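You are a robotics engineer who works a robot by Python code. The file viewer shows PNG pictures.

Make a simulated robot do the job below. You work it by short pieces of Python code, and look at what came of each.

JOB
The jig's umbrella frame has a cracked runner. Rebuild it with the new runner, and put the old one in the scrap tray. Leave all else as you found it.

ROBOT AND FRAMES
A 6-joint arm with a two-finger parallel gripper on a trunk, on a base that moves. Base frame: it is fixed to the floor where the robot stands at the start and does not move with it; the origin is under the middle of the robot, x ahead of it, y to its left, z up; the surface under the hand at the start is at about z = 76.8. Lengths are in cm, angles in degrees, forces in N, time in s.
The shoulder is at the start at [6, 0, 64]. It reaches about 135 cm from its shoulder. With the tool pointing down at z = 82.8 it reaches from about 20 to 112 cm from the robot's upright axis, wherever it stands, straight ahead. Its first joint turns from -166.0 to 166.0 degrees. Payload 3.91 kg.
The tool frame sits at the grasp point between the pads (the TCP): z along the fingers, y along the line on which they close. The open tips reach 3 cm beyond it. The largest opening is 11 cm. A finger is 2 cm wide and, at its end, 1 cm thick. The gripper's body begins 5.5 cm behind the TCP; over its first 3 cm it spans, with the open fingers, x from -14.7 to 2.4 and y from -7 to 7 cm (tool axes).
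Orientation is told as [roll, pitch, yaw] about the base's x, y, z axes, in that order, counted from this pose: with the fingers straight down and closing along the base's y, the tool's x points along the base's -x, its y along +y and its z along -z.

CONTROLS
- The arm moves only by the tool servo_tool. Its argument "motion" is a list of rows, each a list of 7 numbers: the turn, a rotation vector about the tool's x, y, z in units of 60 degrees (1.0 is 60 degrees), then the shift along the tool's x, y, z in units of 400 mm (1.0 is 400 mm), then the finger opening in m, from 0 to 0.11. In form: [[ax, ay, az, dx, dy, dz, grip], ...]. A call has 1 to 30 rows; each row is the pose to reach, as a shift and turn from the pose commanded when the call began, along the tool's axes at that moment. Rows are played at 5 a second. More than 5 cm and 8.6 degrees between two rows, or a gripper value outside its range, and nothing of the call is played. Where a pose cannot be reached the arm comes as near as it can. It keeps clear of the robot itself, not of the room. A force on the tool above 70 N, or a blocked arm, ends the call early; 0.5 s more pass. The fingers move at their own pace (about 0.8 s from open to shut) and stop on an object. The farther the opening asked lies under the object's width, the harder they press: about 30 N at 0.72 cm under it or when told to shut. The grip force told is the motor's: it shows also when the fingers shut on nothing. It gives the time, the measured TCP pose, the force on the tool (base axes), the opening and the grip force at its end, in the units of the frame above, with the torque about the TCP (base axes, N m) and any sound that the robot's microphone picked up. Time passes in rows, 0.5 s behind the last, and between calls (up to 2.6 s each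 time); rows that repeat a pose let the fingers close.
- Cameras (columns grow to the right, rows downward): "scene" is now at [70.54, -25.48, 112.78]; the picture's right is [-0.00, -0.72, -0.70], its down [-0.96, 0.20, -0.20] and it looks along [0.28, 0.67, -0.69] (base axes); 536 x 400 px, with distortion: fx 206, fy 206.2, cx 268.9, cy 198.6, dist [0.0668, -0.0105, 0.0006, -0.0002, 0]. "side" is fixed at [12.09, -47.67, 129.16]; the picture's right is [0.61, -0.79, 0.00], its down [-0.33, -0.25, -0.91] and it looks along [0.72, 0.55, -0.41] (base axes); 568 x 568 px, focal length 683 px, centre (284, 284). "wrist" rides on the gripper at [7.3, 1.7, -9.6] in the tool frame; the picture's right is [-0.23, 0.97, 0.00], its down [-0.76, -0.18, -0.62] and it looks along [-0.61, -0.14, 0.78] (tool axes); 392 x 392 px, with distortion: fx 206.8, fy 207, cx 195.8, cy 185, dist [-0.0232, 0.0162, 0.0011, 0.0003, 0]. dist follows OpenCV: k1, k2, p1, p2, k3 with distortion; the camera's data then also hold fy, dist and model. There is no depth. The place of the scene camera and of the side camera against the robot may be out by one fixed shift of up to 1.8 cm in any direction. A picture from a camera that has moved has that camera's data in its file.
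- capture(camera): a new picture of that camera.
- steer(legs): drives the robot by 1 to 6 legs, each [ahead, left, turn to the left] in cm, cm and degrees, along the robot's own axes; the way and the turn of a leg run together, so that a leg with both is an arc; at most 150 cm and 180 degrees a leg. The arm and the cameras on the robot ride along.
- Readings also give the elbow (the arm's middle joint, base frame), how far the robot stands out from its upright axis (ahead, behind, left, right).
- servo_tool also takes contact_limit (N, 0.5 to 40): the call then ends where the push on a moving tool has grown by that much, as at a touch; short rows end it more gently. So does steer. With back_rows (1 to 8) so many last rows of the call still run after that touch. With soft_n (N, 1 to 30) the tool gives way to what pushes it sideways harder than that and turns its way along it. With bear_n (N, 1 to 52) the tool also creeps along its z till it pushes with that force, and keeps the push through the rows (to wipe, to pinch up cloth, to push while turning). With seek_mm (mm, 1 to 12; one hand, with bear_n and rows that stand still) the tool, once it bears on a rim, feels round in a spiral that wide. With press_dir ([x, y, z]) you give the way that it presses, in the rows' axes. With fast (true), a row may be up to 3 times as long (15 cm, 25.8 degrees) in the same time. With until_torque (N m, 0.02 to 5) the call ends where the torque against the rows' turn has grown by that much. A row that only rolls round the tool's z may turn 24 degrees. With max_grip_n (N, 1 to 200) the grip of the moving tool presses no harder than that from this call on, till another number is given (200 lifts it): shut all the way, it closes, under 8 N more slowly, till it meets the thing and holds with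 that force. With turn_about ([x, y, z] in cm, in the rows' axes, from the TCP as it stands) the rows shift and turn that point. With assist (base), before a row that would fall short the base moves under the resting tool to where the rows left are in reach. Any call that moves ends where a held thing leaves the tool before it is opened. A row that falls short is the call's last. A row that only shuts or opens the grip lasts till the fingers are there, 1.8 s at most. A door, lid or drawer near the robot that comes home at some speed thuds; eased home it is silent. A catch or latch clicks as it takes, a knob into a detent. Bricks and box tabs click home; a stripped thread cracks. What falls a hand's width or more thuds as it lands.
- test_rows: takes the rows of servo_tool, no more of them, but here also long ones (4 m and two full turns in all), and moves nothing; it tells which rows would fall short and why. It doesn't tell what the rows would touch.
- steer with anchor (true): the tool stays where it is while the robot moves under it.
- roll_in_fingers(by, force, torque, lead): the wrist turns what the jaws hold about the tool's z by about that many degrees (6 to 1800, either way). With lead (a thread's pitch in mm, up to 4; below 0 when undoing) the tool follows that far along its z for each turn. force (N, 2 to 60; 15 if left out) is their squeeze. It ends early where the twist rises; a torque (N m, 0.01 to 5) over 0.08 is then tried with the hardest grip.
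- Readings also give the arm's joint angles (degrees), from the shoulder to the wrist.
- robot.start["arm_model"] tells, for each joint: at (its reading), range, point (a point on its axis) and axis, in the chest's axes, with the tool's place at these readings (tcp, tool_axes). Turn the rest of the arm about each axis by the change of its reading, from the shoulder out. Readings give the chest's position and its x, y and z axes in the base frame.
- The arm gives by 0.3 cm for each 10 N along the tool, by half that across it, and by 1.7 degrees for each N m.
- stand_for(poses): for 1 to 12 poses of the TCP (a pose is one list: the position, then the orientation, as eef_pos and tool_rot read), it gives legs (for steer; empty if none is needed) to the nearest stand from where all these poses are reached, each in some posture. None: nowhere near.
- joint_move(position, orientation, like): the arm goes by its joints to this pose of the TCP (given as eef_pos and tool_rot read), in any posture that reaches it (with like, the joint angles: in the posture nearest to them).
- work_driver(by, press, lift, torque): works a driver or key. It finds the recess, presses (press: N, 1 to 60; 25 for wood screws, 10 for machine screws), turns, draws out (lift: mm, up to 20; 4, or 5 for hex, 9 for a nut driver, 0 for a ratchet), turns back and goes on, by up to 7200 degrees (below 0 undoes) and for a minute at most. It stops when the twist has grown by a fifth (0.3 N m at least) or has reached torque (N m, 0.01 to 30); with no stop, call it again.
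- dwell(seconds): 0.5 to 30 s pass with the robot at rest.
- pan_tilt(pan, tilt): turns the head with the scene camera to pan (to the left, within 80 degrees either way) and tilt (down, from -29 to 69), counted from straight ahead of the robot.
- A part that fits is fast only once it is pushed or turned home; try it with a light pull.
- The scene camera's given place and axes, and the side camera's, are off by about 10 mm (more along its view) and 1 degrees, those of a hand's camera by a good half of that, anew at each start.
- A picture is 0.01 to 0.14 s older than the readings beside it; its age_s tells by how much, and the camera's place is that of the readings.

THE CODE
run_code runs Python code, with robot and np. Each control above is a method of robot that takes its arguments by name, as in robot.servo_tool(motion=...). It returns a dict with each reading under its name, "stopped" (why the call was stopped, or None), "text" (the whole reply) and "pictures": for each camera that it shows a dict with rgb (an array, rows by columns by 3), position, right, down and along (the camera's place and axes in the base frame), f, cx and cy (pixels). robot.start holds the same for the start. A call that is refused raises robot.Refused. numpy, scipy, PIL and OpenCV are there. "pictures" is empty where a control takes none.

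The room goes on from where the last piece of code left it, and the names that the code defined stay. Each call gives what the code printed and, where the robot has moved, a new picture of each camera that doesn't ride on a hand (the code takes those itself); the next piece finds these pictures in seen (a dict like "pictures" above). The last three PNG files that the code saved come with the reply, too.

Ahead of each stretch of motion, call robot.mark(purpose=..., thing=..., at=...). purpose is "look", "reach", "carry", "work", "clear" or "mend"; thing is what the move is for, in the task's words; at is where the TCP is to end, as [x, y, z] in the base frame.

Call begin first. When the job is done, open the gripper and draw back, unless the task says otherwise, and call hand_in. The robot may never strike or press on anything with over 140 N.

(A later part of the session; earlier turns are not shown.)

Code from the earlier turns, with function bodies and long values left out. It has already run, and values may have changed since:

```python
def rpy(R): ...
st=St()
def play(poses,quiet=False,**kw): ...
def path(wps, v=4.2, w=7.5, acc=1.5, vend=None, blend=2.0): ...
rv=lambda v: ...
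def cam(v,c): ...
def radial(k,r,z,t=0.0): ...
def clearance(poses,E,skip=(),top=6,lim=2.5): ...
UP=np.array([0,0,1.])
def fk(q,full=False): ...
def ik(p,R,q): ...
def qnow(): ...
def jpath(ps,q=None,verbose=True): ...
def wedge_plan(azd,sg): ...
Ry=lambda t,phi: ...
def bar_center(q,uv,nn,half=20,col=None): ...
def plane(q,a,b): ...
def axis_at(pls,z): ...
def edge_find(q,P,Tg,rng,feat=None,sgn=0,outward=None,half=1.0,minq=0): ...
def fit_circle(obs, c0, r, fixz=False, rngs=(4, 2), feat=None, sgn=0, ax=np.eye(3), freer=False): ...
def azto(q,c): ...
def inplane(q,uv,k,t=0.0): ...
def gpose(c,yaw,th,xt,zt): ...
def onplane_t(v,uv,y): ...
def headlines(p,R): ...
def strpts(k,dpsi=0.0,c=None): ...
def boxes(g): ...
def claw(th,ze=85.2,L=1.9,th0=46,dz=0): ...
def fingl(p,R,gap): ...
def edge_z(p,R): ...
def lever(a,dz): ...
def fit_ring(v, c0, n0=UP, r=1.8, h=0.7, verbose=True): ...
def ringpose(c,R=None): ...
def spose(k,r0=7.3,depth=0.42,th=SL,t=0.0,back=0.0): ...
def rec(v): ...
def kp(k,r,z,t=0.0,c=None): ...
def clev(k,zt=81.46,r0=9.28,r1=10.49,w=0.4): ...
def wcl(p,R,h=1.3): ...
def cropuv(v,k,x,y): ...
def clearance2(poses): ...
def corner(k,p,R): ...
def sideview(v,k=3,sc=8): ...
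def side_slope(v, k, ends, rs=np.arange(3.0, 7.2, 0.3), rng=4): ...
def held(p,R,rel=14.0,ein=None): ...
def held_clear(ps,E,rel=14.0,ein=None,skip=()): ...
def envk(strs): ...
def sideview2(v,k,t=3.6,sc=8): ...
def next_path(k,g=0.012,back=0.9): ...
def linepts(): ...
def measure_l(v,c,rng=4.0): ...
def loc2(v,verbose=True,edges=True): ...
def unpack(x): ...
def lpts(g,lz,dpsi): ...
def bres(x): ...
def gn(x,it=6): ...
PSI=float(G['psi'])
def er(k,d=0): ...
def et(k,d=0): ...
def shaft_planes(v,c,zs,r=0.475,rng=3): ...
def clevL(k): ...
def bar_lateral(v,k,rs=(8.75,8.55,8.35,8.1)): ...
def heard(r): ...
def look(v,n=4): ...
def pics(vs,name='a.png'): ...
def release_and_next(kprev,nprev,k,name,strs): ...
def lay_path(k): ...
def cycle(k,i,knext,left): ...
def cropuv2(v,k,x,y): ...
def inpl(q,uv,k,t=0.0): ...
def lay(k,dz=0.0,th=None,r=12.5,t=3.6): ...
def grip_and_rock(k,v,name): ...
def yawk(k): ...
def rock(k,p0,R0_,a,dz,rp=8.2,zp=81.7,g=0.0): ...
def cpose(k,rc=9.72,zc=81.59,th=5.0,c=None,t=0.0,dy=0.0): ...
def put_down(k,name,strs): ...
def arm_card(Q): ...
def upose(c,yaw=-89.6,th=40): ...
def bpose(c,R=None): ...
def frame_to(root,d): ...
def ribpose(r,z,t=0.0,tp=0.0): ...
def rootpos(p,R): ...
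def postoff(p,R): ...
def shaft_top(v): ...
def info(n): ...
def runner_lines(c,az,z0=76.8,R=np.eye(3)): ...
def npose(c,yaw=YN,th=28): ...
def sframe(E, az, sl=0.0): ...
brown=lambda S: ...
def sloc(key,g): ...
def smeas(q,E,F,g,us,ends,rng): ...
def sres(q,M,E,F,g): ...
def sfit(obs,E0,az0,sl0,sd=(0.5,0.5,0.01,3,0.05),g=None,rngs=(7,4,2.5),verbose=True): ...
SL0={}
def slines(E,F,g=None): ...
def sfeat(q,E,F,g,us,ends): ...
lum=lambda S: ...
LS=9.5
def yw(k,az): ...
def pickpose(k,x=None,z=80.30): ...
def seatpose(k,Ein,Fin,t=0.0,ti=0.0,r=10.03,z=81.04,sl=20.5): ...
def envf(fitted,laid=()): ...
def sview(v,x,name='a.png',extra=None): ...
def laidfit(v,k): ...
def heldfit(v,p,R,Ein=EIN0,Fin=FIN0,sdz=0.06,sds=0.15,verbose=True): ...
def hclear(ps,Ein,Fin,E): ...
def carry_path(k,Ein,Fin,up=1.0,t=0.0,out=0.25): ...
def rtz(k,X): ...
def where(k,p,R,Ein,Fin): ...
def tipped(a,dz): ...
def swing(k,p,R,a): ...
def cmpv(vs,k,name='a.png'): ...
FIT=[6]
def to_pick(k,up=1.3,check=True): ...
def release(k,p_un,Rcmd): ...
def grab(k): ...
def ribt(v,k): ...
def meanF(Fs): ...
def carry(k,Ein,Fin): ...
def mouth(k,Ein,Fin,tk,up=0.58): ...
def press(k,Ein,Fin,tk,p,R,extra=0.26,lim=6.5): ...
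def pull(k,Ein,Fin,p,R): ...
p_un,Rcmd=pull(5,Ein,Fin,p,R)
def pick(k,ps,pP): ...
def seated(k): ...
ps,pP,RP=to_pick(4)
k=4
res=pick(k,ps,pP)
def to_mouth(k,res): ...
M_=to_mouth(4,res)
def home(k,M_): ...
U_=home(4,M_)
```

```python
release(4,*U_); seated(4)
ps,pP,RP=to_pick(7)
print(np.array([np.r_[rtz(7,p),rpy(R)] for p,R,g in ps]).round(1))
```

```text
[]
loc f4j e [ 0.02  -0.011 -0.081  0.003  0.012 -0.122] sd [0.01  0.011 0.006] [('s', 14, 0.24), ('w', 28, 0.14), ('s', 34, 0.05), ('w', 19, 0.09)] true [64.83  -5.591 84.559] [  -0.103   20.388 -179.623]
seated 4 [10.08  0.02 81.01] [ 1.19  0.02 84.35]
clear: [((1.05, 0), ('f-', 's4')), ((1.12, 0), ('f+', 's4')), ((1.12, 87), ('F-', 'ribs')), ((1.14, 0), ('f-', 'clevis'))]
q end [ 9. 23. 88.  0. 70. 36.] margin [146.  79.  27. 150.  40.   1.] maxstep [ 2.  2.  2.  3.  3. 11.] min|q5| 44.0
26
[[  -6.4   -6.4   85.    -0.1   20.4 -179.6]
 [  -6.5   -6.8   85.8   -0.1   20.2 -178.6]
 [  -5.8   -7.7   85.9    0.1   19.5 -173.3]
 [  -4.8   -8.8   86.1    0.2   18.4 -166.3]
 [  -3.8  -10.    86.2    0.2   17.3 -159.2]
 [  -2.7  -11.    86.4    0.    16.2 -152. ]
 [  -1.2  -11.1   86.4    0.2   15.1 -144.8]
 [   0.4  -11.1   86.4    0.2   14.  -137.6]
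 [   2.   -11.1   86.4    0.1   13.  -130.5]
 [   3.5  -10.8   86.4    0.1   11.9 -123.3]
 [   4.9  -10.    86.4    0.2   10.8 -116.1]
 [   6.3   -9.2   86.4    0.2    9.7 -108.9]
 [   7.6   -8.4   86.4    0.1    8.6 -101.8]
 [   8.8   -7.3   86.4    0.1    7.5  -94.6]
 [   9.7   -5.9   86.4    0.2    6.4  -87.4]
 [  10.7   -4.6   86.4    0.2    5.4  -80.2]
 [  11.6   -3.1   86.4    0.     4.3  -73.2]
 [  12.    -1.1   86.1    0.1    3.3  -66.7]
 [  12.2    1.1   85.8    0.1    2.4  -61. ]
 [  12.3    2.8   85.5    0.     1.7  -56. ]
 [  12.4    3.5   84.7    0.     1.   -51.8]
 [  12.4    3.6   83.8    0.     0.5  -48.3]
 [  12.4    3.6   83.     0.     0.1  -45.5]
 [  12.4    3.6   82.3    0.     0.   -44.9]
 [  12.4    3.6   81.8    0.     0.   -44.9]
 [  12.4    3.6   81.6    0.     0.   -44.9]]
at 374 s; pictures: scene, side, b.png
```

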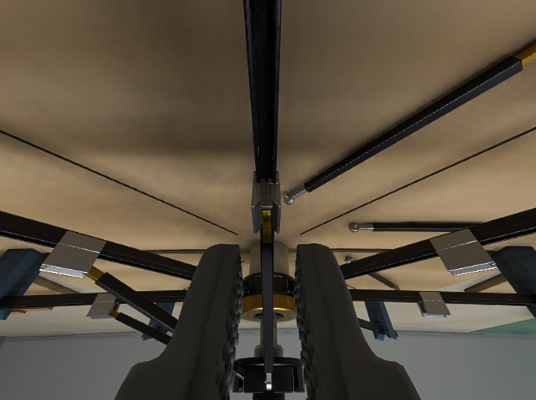

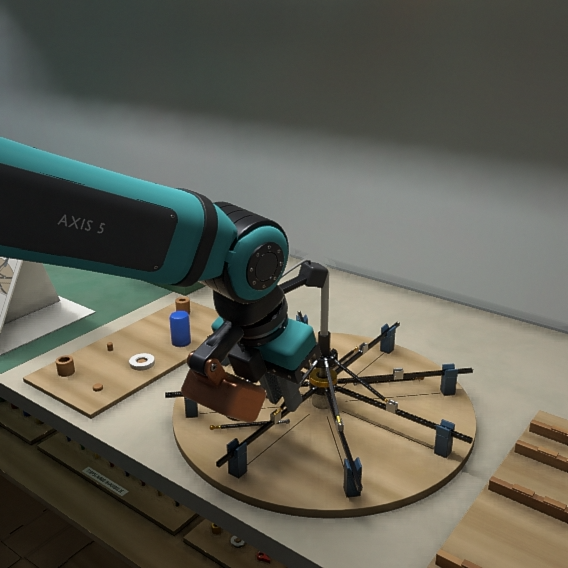

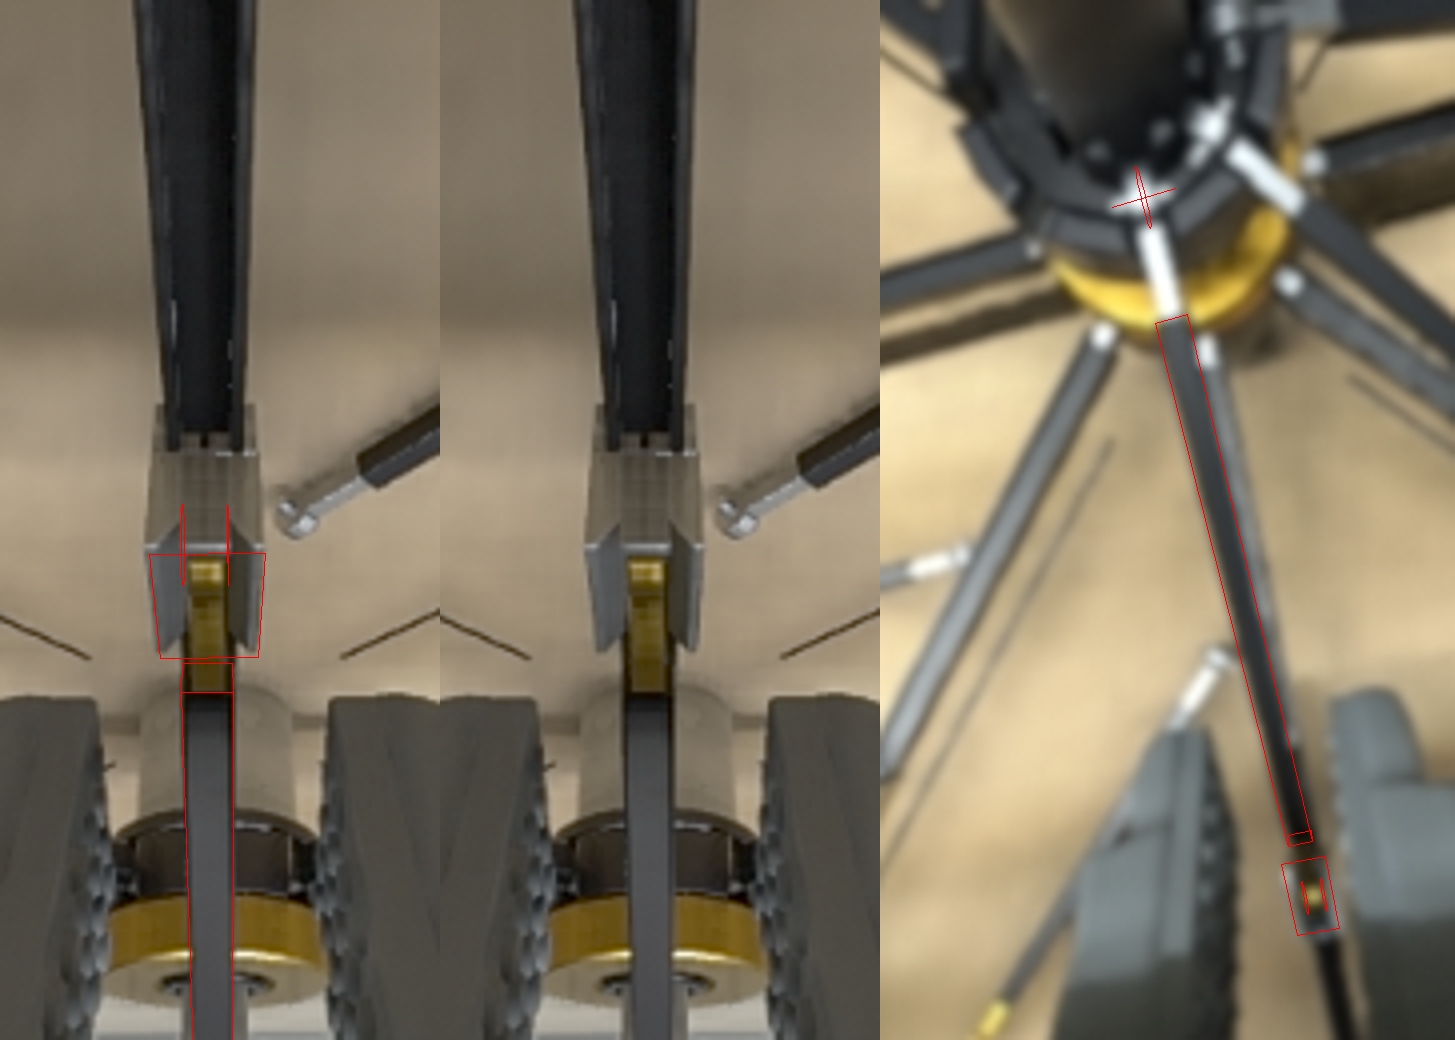

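```python
k=7; res=pick(k,ps,pP); M_=None
def okgrip(res): return res is not None and 0.24<st.last['finger_gap']<0.34 and abs(res[0][1])<0.06 and 2.5<res[0][2]<2.93
if okgrip(res): M_=to_mouth(k,res)
```

```text
t 379.5 pos [84.89, -11.72, 81.68] rot [0.1, -0.3, -44.8] F [0.5, 0.3, -0.4] T [0.0, -0.02, 0.01] gap 1.59 gf 0.1 stop None
   | joints allow a turn about the tool's z of: [130.0, -200.0]
loc f7a e [ 0.08   0.036  0.037  0.051 -0.101  0.189] sd [0.008 0.008 0.004] [('s', 4, 0.69), ('w', 31, 0.34), ('s', 26, 0.14), ('w', 17, 0.04)] true [ 84.97  -11.684  81.717] [  0.207  -0.336 -44.611]
sfit [ 86.671 -13.274  77.484 315.341   0.002] [(38, 0.21), (25, 0.34)]
moved [0.02 0.03 0.01 0.19 0.03] off [-0.09  0.03  0.12]
t 381.2 pos [85.09, -11.84, 80.3] rot [0.1, -0.3, -44.8] F [1.0, -0.5, 0.1] T [0.03, -0.02, 0.01] gap 1.59 gf 0.1 stop None
   | joints allow a turn about the tool's z of: [130.0, -200.0]
loc f7b e [-0.088  0.103  0.048  0.029 -0.157  0.143] sd [0.018 0.013 0.006] [('w', 23, 0.19), ('s', 10, 0.17), ('w', 16, 0.06)] true [ 85.002 -11.737  80.348] [  0.231  -0.391 -44.658]
to target [ 0.02 -0.08 -0.05]
t 381.7 pos [85.11, -11.81, 80.26] rot [0.1, -0.3, -44.8] F [0.0, -0.6, 0.1] T [-0.01, 0.0, 0.0] gap 0.28 gf 30.6 stop None
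   | mean force: [0.24, 0.18, 0.16]
   | joints allow a turn about the tool's z of: [130.0, -200.0]
loc f7c e [-0.043  0.099  0.01   0.066 -0.064  0.16 ] sd [0.016 0.011 0.005] [('w', 23, 0.12), ('s', 13, 0.11), ('w', 18, 0.04)] true [ 85.067 -11.711  80.27 ] [  0.192  -0.299 -44.641]
sfit [ 86.627 -13.254  77.522 -44.655   0.002] [(14, 0.08), (27, 0.24)]
in hand [-2.18  -0.011  2.759] [ 7.32  -0.008  2.71 ]
held: [((0.46, 35), 'clevis'), ((0.67, 35), 'shaft'), ((0.69, 7), 'ribs'), ((1.28, 35), 's6')] of 36
clear: [((0.9, 35), ('f+', 'clevis')), ((0.9, 35), ('f-', 'clevis')), ((1.44, 2), ('F-', 'ribs'))]
q end [12. 23. 84. 11. 90. 31.] margin [151.  94.  58. 153.  23. 136.] maxstep [1. 1. 2. 3. 5. 1.] min|q5| 68.0
t 384.6 pos [80.5, -12.22, 85.45] rot [0.3, 20.6, -44.7] F [-0.1, -0.1, -0.6] T [-0.02, 0.01, 0.0] gap 0.28 gf 29.4 stop None
   | joints allow a turn about the tool's z of: [140.0, -200.0]
loc f7d e [-0.123  0.133  0.119 -0.065 -0.025 -0.004] sd [0.02  0.013 0.008] [('s', 27, 0.46), ('w', 25, 0.22), ('s', 22, 0.1), ('w', 32, 0.06)] true [ 80.377 -12.087  85.569] [  0.269  20.537 -44.715]
sfit [ 81.173 -12.869  82.227 -44.575  20.842] [(14, 0.38), (24, 0.46)]
in hand [-2.217 -0.008  2.738] [ 7.283 -0.03   2.688]
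outer [10.42  0.01 82.22] inner [ 1.55  0.02 85.6 ]
rib (-0.011165803393842107, 0.2530099275365444, 6)
t 385.9 pos [80.14, -11.8, 84.98] rot [0.3, 21.2, -44.6] F [-0.1, 0.0, 0.5] T [-0.04, -0.01, -0.02] gap 0.28 gf 30.1 stop None
   | joints allow a turn about the tool's z of: [140.0, -200.0]
loc f7e e [ 0.017 -0.07  -0.066 -0.033  0.091 -0.089] sd [0.022 0.013 0.008] [('s', 19, 0.49), ('w', 22, 0.19), ('s', 28, 0.12), ('w', 33, 0.07)] true [ 80.157 -11.87   84.914] [  0.206  21.242 -44.723]
sfit [ 80.922 -12.623  81.554 -44.52   21.545] [(14, 0.28), (25, 0.41)]
in hand [-2.218 -0.007  2.743] [ 7.282 -0.038  2.693]
outer [10.07  0.01 81.56] inner [ 1.24  0.01 85.04]
rib (0.0008265475013520425, 0.24681098361218393, 6)
at 386 s; pictures: scene, side, a.png
```

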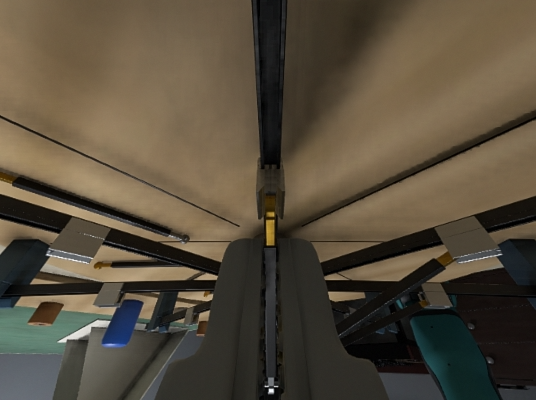

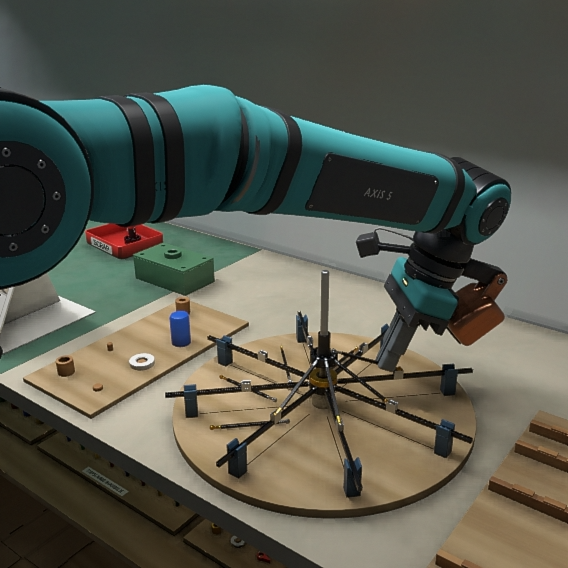

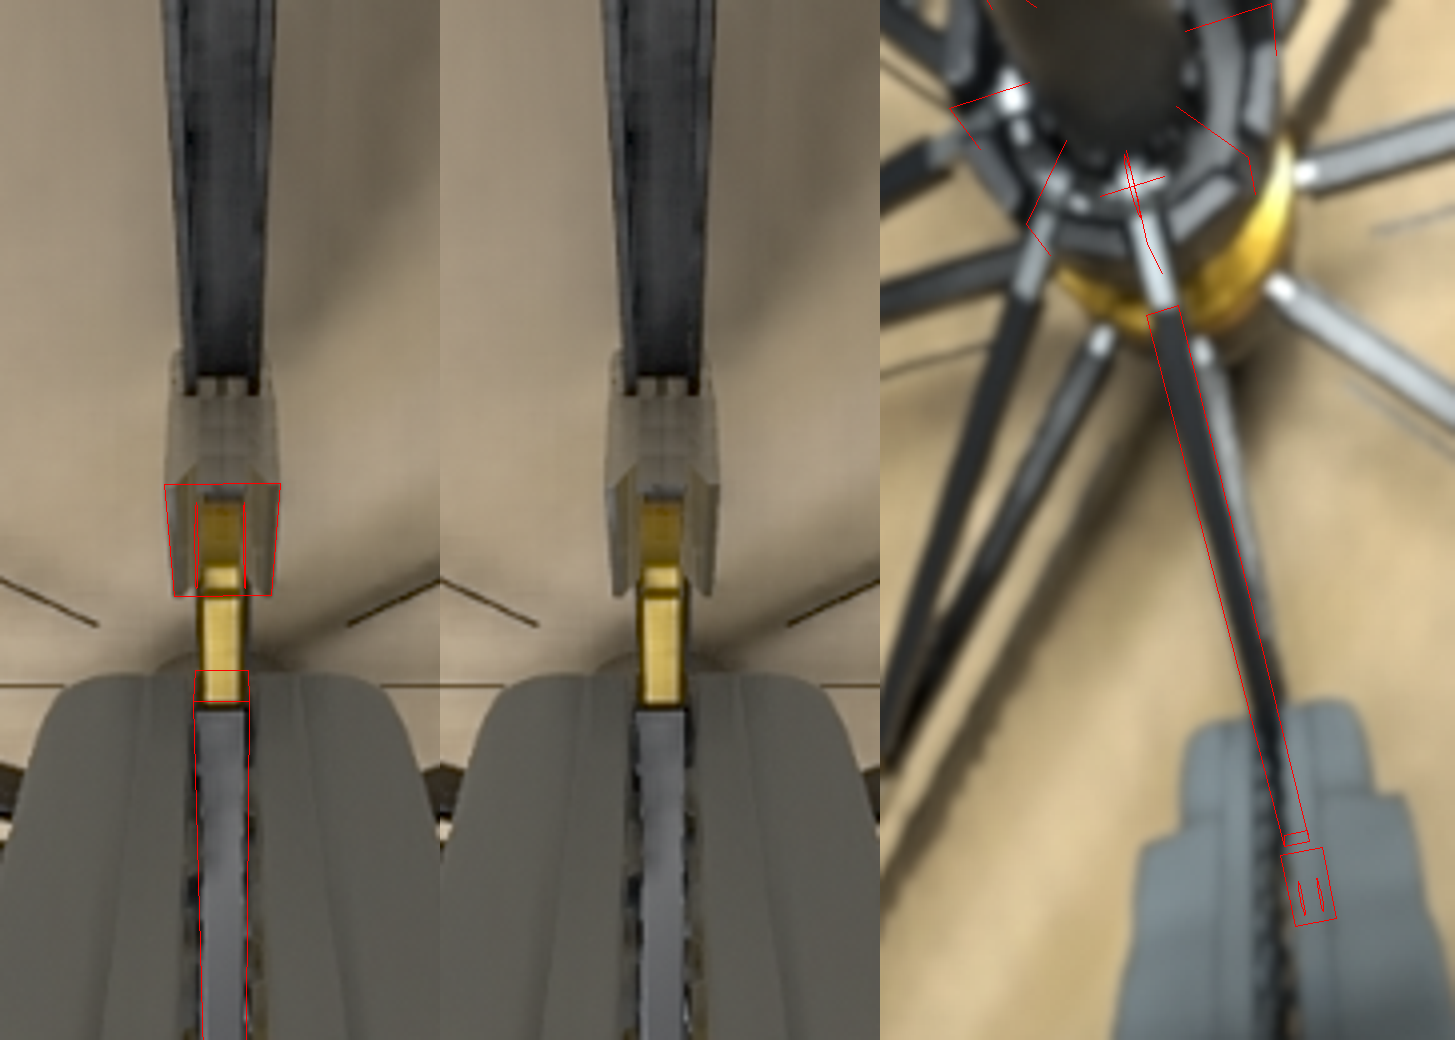

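```python
U_=home(7,M_)
```

```text
t 387.7 pos [80.14, -11.88, 84.26] rot [0.4, 21.0, -44.6] F [0.5, 0.5, 6.6] T [0.08, 0.07, 0.0] gap 0.28 gf 29.8 stop None
   | joints allow a turn about the tool's z of: [140.0, -200.0]
   | heard: snap
loc f7f e [-0.029  0.003  0.071 -0.101  0.062 -0.01 ] sd [0.021 0.016 0.007] [('s', 14, 0.59), ('w', 19, 0.17), ('s', 27, 0.09), ('w', 33, 0.06)] true [ 80.111 -11.877  84.331] [  0.277  20.973 -44.655]
sfit [ 80.889 -12.629  80.985 -44.602  21.26 ] [(12, 0.36), (23, 0.52)]
in hand [-2.208 -0.002  2.737] [ 7.292 -0.01   2.69 ]
outer [10.06 -0.02 80.98] inner [ 1.21 -0.03 84.42]
cmd-true [-0.027  0.025 -0.181] ['heard: snap']
t 388.8 pos [80.05, -11.84, 84.37] rot [0.3, 20.3, -44.7] F [0.5, -0.8, 2.6] T [0.12, 0.17, 0.01] gap 0.28 gf 29.8 stop None
   | joints allow a turn about the tool's z of: [140.0, -200.0]
[]
loc f7i e [-0.008  0.034  0.026 -0.002  0.069  0.048] sd [0.02  0.015 0.007] [('s', 13, 0.41), ('w', 19, 0.15), ('s', 27, 0.08), ('w', 32, 0.09)] true [ 80.042 -11.806  84.396] [  0.246  20.348 -44.671]
outer [10.   -0.02 81.05] inner [ 1.11 -0.03 84.4 ]
at 389 s; pictures: scene, side, a.png
```

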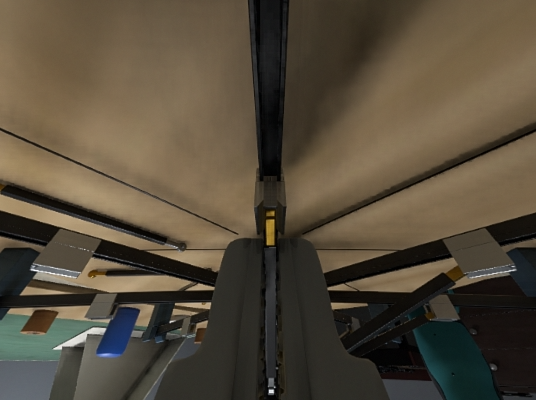

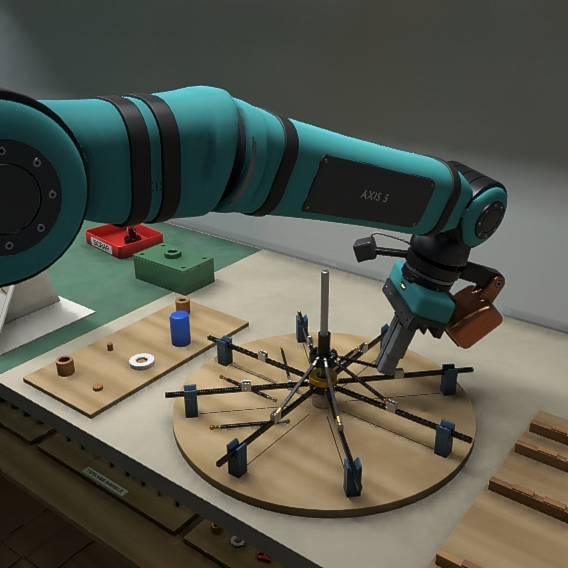

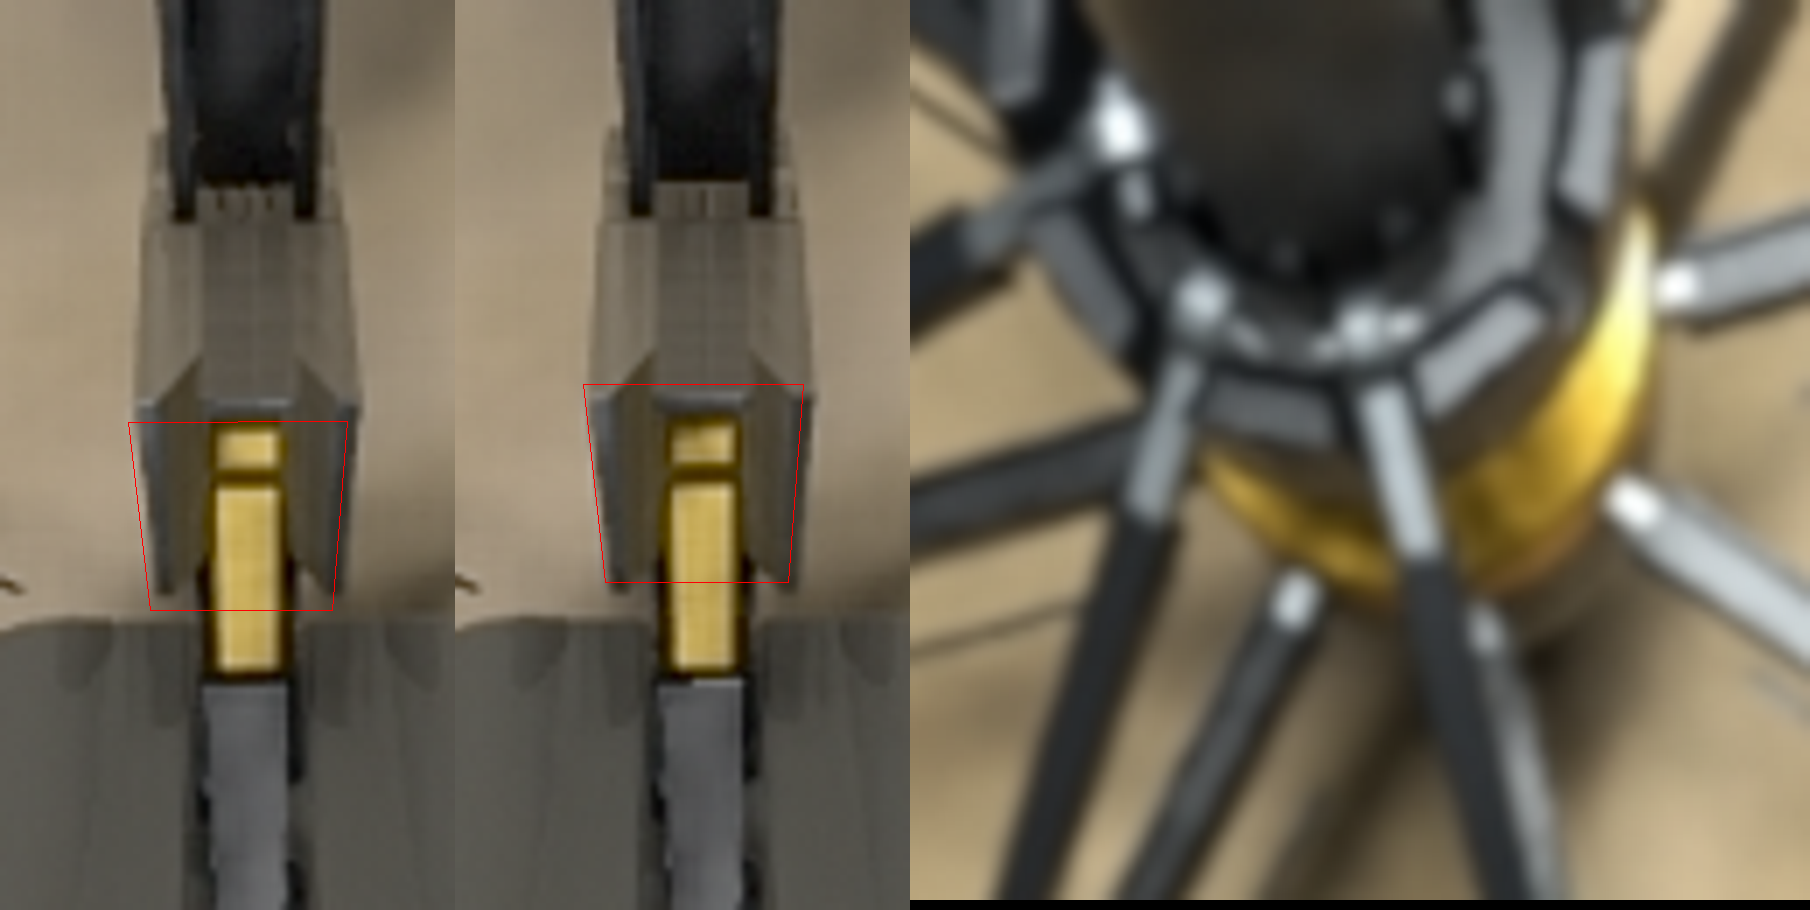

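```python
r=play([(st.p+UP*0.17,st.R,0)],contact_limit=10); print(heard(r))
p2,R2=look('f7k'); where(7,p2,R2,*M_[:2]); cmpv(['f7f','f7k'],7)
def pull(k,Ein,Fin,p,R):
    slc=np.degrees(np.arcsin((st.R@Fin)[2,0]))
    Rcmd=rv(et(k)*(20.8-slc))@st.R; Et=p+R@Ein+UP*0.045+(st.p-p)*[.5,.5,0]; p_un=Et-Rcmd@Ein
    pa,Ra=swing(k,p_un,Rcmd,0.5); pb,Rb=swing(k,p_un,Rcmd,0.9)
    r=play([(p_un,Rcmd,0),(pa+UP*0.05,Ra,0),(pb+UP*0.1,Rb,0)],contact_limit=12); print(heard(r))
    p2,R2=look('f%di'%k); where(k,p2,R2,Ein,Fin); cmpv(['f%df'%k,'f%di'%k],k); return p_un,Rcmd
```

```text
t 389.5 pos [80.12, -11.71, 84.48] rot [0.3, 20.0, -44.6] F [-0.4, -0.4, 0.2] T [0.0, 0.01, 0.01] gap 0.28 gf 30.2 stop None
   | joints allow a turn about the tool's z of: [140.0, -200.0]
[]
loc f7k e [-0.057 -0.057 -0.012 -0.089  0.061 -0.047] sd [0.021 0.012 0.007] [('s', 18, 0.59), ('w', 19, 0.17), ('s', 27, 0.15), ('w', 35, 0.08)] true [ 80.063 -11.767  84.468] [  0.187  19.981 -44.686]
outer [10.01  0.02 81.13] inner [ 1.1   0.01 84.43]
at 389 s; pictures: scene, side, a.png
```

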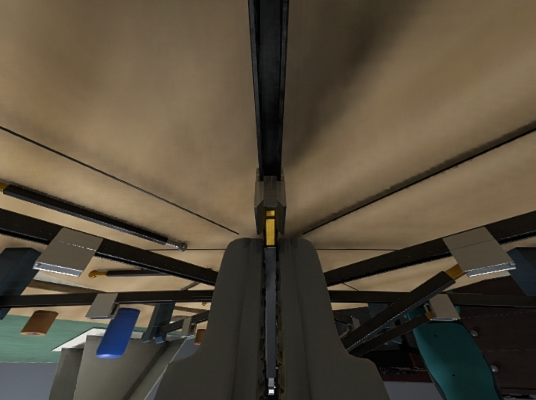

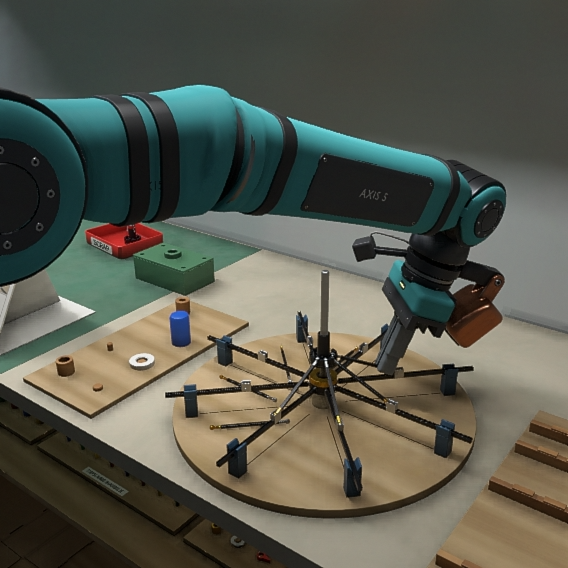

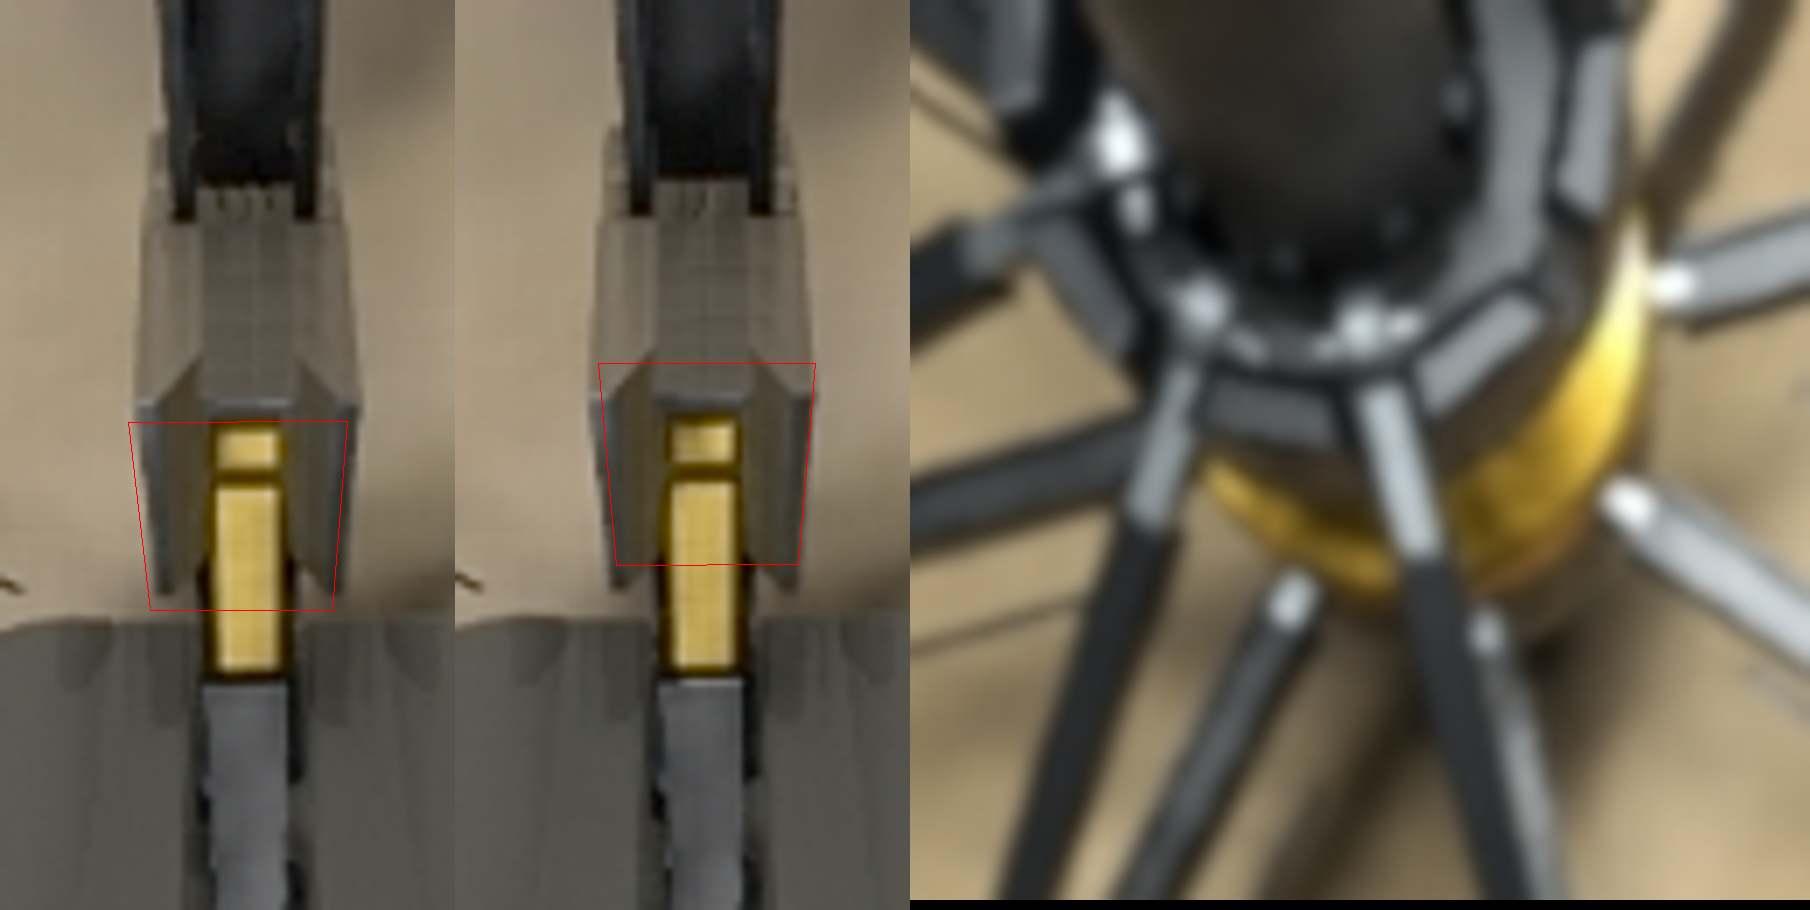

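```python
release(7,U_[0]+UP*0.07,U_[1]); seated(7)
k=0; ps,pP,RP=to_pick(k); res=pick(k,ps,pP); M_=None
if okgrip(res): M_=to_mouth(k,res)
```

```text
[]
loc f7j e [ 0.038  0.101  0.045 -0.105 -0.029  0.024] sd [0.021 0.015 0.007] [('s', 12, 0.59), ('w', 19, 0.12), ('s', 22, 0.08), ('w', 33, 0.08)] true [ 80.098 -11.879  84.355] [  0.242  20.606 -44.696]
seated 7 [10.16 -0.06 81.12] [ 1.02 -0.08 83.72]
clear: [((0.93, 0), ('f-', 's7')), ((0.94, 0), ('f-', 'clevis')), ((0.98, 0), ('f+', 's7')), ((1.0, 0), ('f+', 'clevis'))]
q end [ 1. 23. 88.  0. 70. -2.] margin [152.  94.  59. 153.  25. 141.] maxstep [2. 1. 1. 2. 3. 5.] min|q5| 70.0
15
t 394.3 pos [85.87, -1.67, 81.66] rot [-0.3, 0.2, 0.2] F [-0.2, 0.0, 0.2] T [0.0, 0.0, -0.02] gap 1.58 gf 0.1 stop None
   | joints allow a turn about the tool's z of: [170.0, -170.0]
loc f0a e [-0.023 -0.044 -0.029  0.007  0.03   0.061] sd [0.01  0.007 0.004] [('s', 2, 0.68), ('w', 21, 0.23), ('s', 20, 0.1), ('w', 37, 0.12)] true [85.847 -1.714 81.631] [-0.293  0.23   0.261]
sfit [88.154 -1.784 77.502  0.28   0.004] [(38, 0.11), (25, 0.21)]
moved [-0.01 -0.02  0.03 -0.11  0.03] off [-0.06  0.06  0.03]
t 395.7 pos [85.85, -1.73, 80.21] rot [-0.3, 0.2, 0.2] F [0.2, 0.9, 0.7] T [0.02, 0.0, 0.02] gap 1.58 gf 0.1 stop None
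   | joints allow a turn about the tool's z of: [170.0, -170.0]
loc f0b e [-0.061 -0.007  0.119 -0.009 -0.028  0.06 ] sd [0.01  0.008 0.005] [('w', 16, 0.15), ('s', 14, 0.08), ('w', 34, 0.08)] true [85.789 -1.737 80.329] [-0.309  0.172  0.26 ]
to target [ 0.12  0.06 -0.03]
t 396.3 pos [85.84, -1.74, 80.19] rot [-0.3, 0.3, 0.2] F [0.0, 0.1, 0.6] T [0.01, -0.05, -0.01] gap 0.29 gf 30.2 stop None
   | mean force: [0.17, -0.52, 0.44]
   | joints allow a turn about the tool's z of: [170.0, -170.0]
loc f0c e [-0.053  0.001  0.073 -0.017 -0.066  0.096] sd [0.01  0.006 0.005] [('w', 15, 0.18), ('s', 18, 0.07), ('w', 38, 0.05)] true [85.787 -1.739 80.263] [-0.317  0.234  0.296]
sfit [88.127 -1.764 77.508  0.122  0.01 ] [(14, 0.24), (27, 0.24)]
in hand [-2.351 -0.022  2.746] [7.149 0.007 2.783]
held: [((0.46, 35), 'clevis'), ((0.47, 7), 'ribs'), ((0.64, 35), 'shaft'), ((1.28, 35), 's7')] of 36
clear: [((1.01, 35), ('f+', 'clevis')), ((1.02, 35), ('f-', 'clevis')), ((1.54, 4), ('F-', 'clevis'))]
q end [ 4. 26. 79. -2. 95. -4.] margin [160.  91.  58. 162.  18. 168.] maxstep [1. 1. 3. 0. 6. 1.] min|q5| 68.0
t 399.1 pos [83.03, -5.58, 85.49] rot [0.0, 21.3, 0.5] F [-0.6, -0.7, -1.1] T [0.01, 0.04, 0.02] gap 0.29 gf 30.2 stop None
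   | joints allow a turn about the tool's z of: [170.0, -160.0]
loc f0d e [-0.026  0.067  0.049 -0.121 -0.083  0.12 ] sd [0.01  0.012 0.007] [('s', 20, 0.21), ('w', 28, 0.16), ('s', 36, 0.05), ('w', 16, 0.15)] true [83.004 -5.513 85.539] [-0.13  21.218  0.573]
sfit [84.219 -5.509 82.09   0.671 20.982] [(14, 0.42), (27, 0.57)]
in hand [-2.381 -0.002  2.775] [ 7.119 -0.017  2.815]
outer [10.48 -0.05 82.11] inner [ 1.61 -0.07 85.51]
rib (-0.006683914169917086, 0.24674923002454582, 6)
t 400.7 pos [82.47, -5.45, 84.98] rot [0.0, 21.3, 0.5] F [1.2, -0.1, 0.9] T [0.02, -0.02, -0.04] gap 0.29 gf 30.6 stop None
   | joints allow a turn about the tool's z of: [170.0, -160.0]
loc f0e e [ 0.005  0.019 -0.058 -0.137 -0.098  0.114] sd [0.011 0.012 0.007] [('s', 17, 0.27), ('w', 25, 0.13), ('s', 28, 0.06), ('w', 16, 0.09)] true [82.475 -5.431 84.922] [-0.148 21.204  0.56 ]
sfit [83.699 -5.428 81.53   0.738 20.966] [(13, 0.1), (27, 0.5)]
in hand [-2.368 -0.003  2.72 ] [ 7.131 -0.03   2.759]
outer [ 9.95  0.04 81.49] inner [ 1.08  0.02 84.89]
rib (-0.000740164691207977, 0.24775003170670024, 5)
at 401 s; pictures: scene, side, b.png, a.png
```

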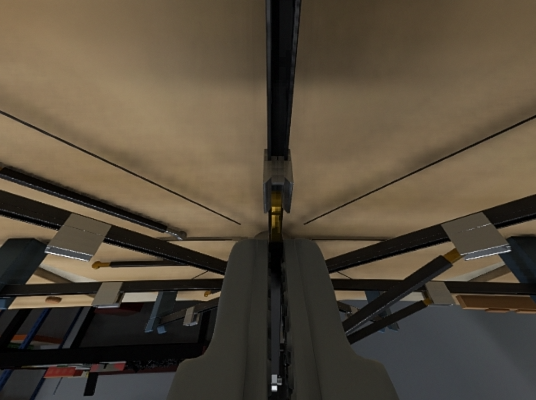

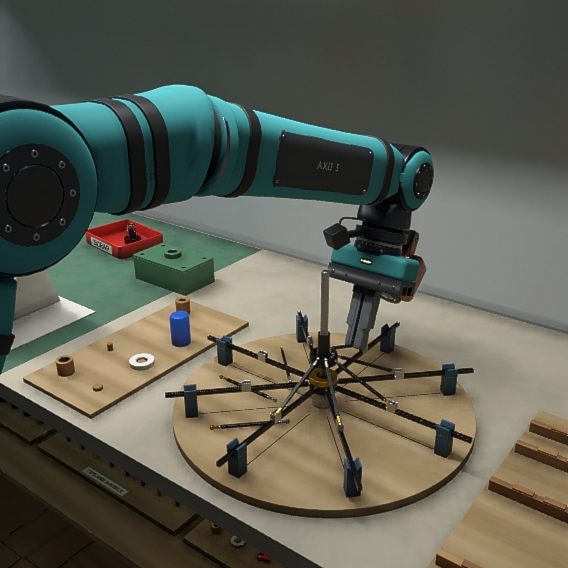

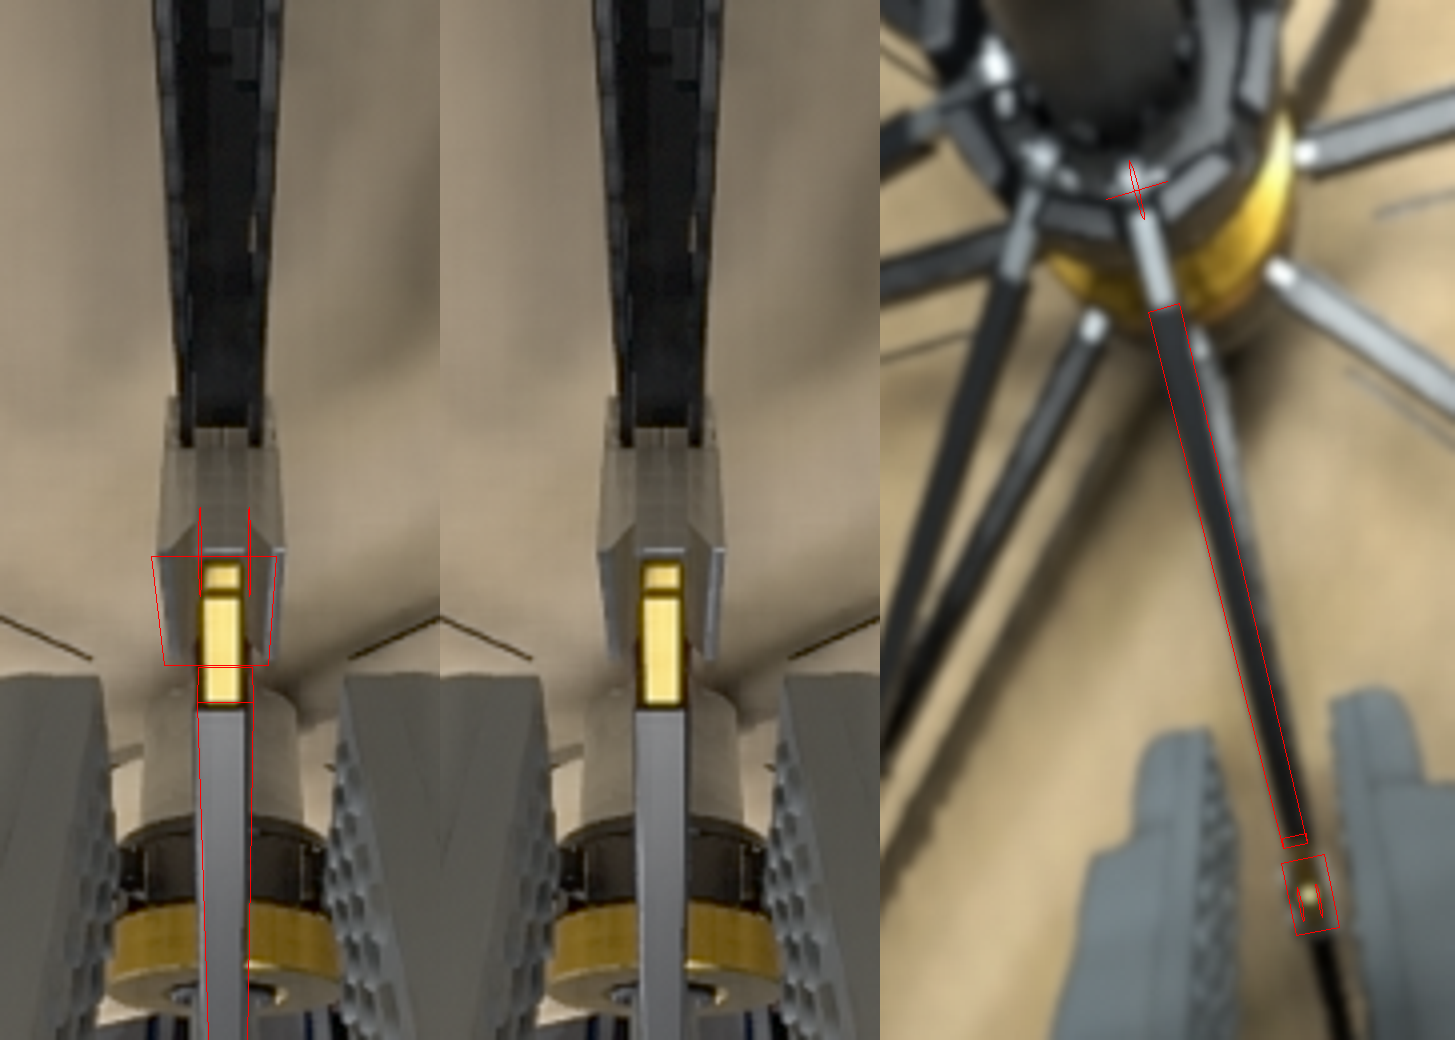

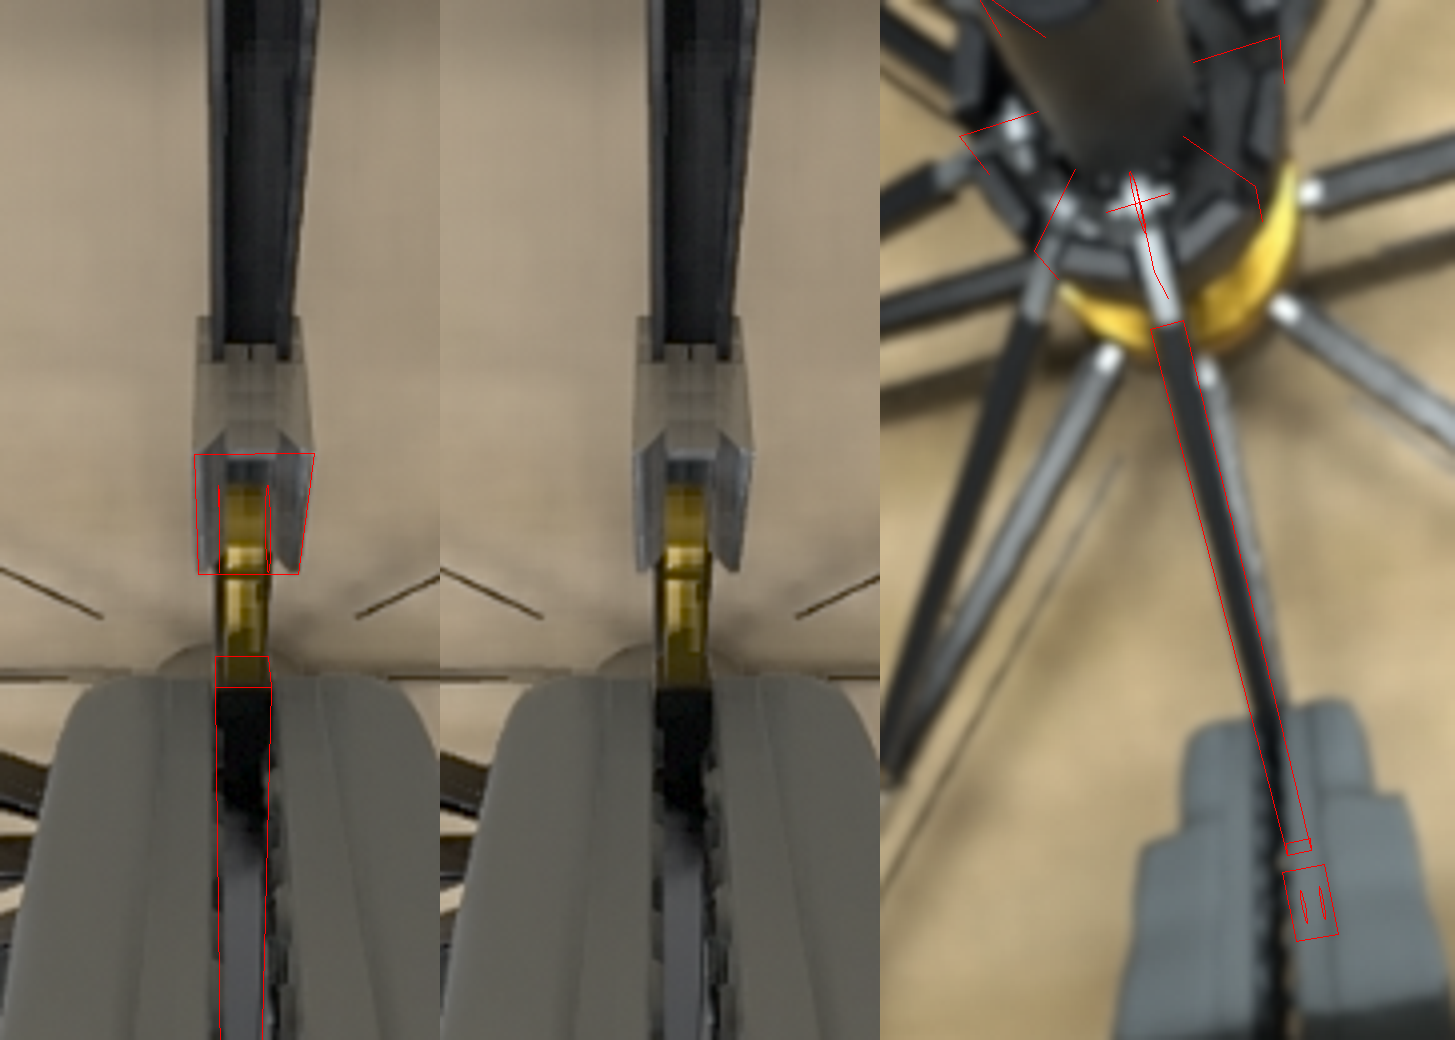

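```python
U_=home(0,M_)
```

```text
t 402.5 pos [82.66, -5.56, 84.44] rot [-0.2, 21.7, 0.6] F [-2.1, 0.4, 5.8] T [-0.01, -0.08, 0.0] gap 0.29 gf 30.2 stop None
   | joints allow a turn about the tool's z of: [170.0, -160.0]
   | heard: snap
loc f0f e [-0.     0.059 -0.023  0.088 -0.012 -0.086] sd [0.012 0.013 0.007] [('s', 10, 0.21), ('w', 24, 0.16), ('s', 28, 0.03), ('w', 14, 0.03)] true [82.66  -5.501 84.417] [-0.105 21.687  0.549]
sfit [83.833 -5.502 80.901  0.712 21.445] [(10, 0.28), (27, 0.54)]
in hand [-2.389 -0.007  2.833] [ 7.111 -0.032  2.873]
outer [10.11 -0.03 80.98] inner [ 1.27 -0.05 84.45]
cmd-true [ 0.038 -0.002 -0.111] ['heard: snap']
t 403.6 pos [82.54, -5.6, 84.51] rot [0.0, 20.2, 0.7] F [1.3, 0.7, 0.3] T [0.03, 0.14, 0.03] gap 0.29 gf 29.7 stop None
   | joints allow a turn about the tool's z of: [170.0, -160.0]
[]
loc f0i e [-0.007  0.067  0.03   0.021  0.109 -0.08 ] sd [0.011 0.012 0.007] [('s', 14, 0.26), ('w', 22, 0.2), ('s', 29, 0.05), ('w', 16, 0.03)] true [82.533 -5.533 84.54 ] [ 0.023 20.309  0.628]
outer [10.06 -0.05 81.13] inner [ 1.14 -0.09 84.39]
at 404 s; pictures: scene, side, a.png
```

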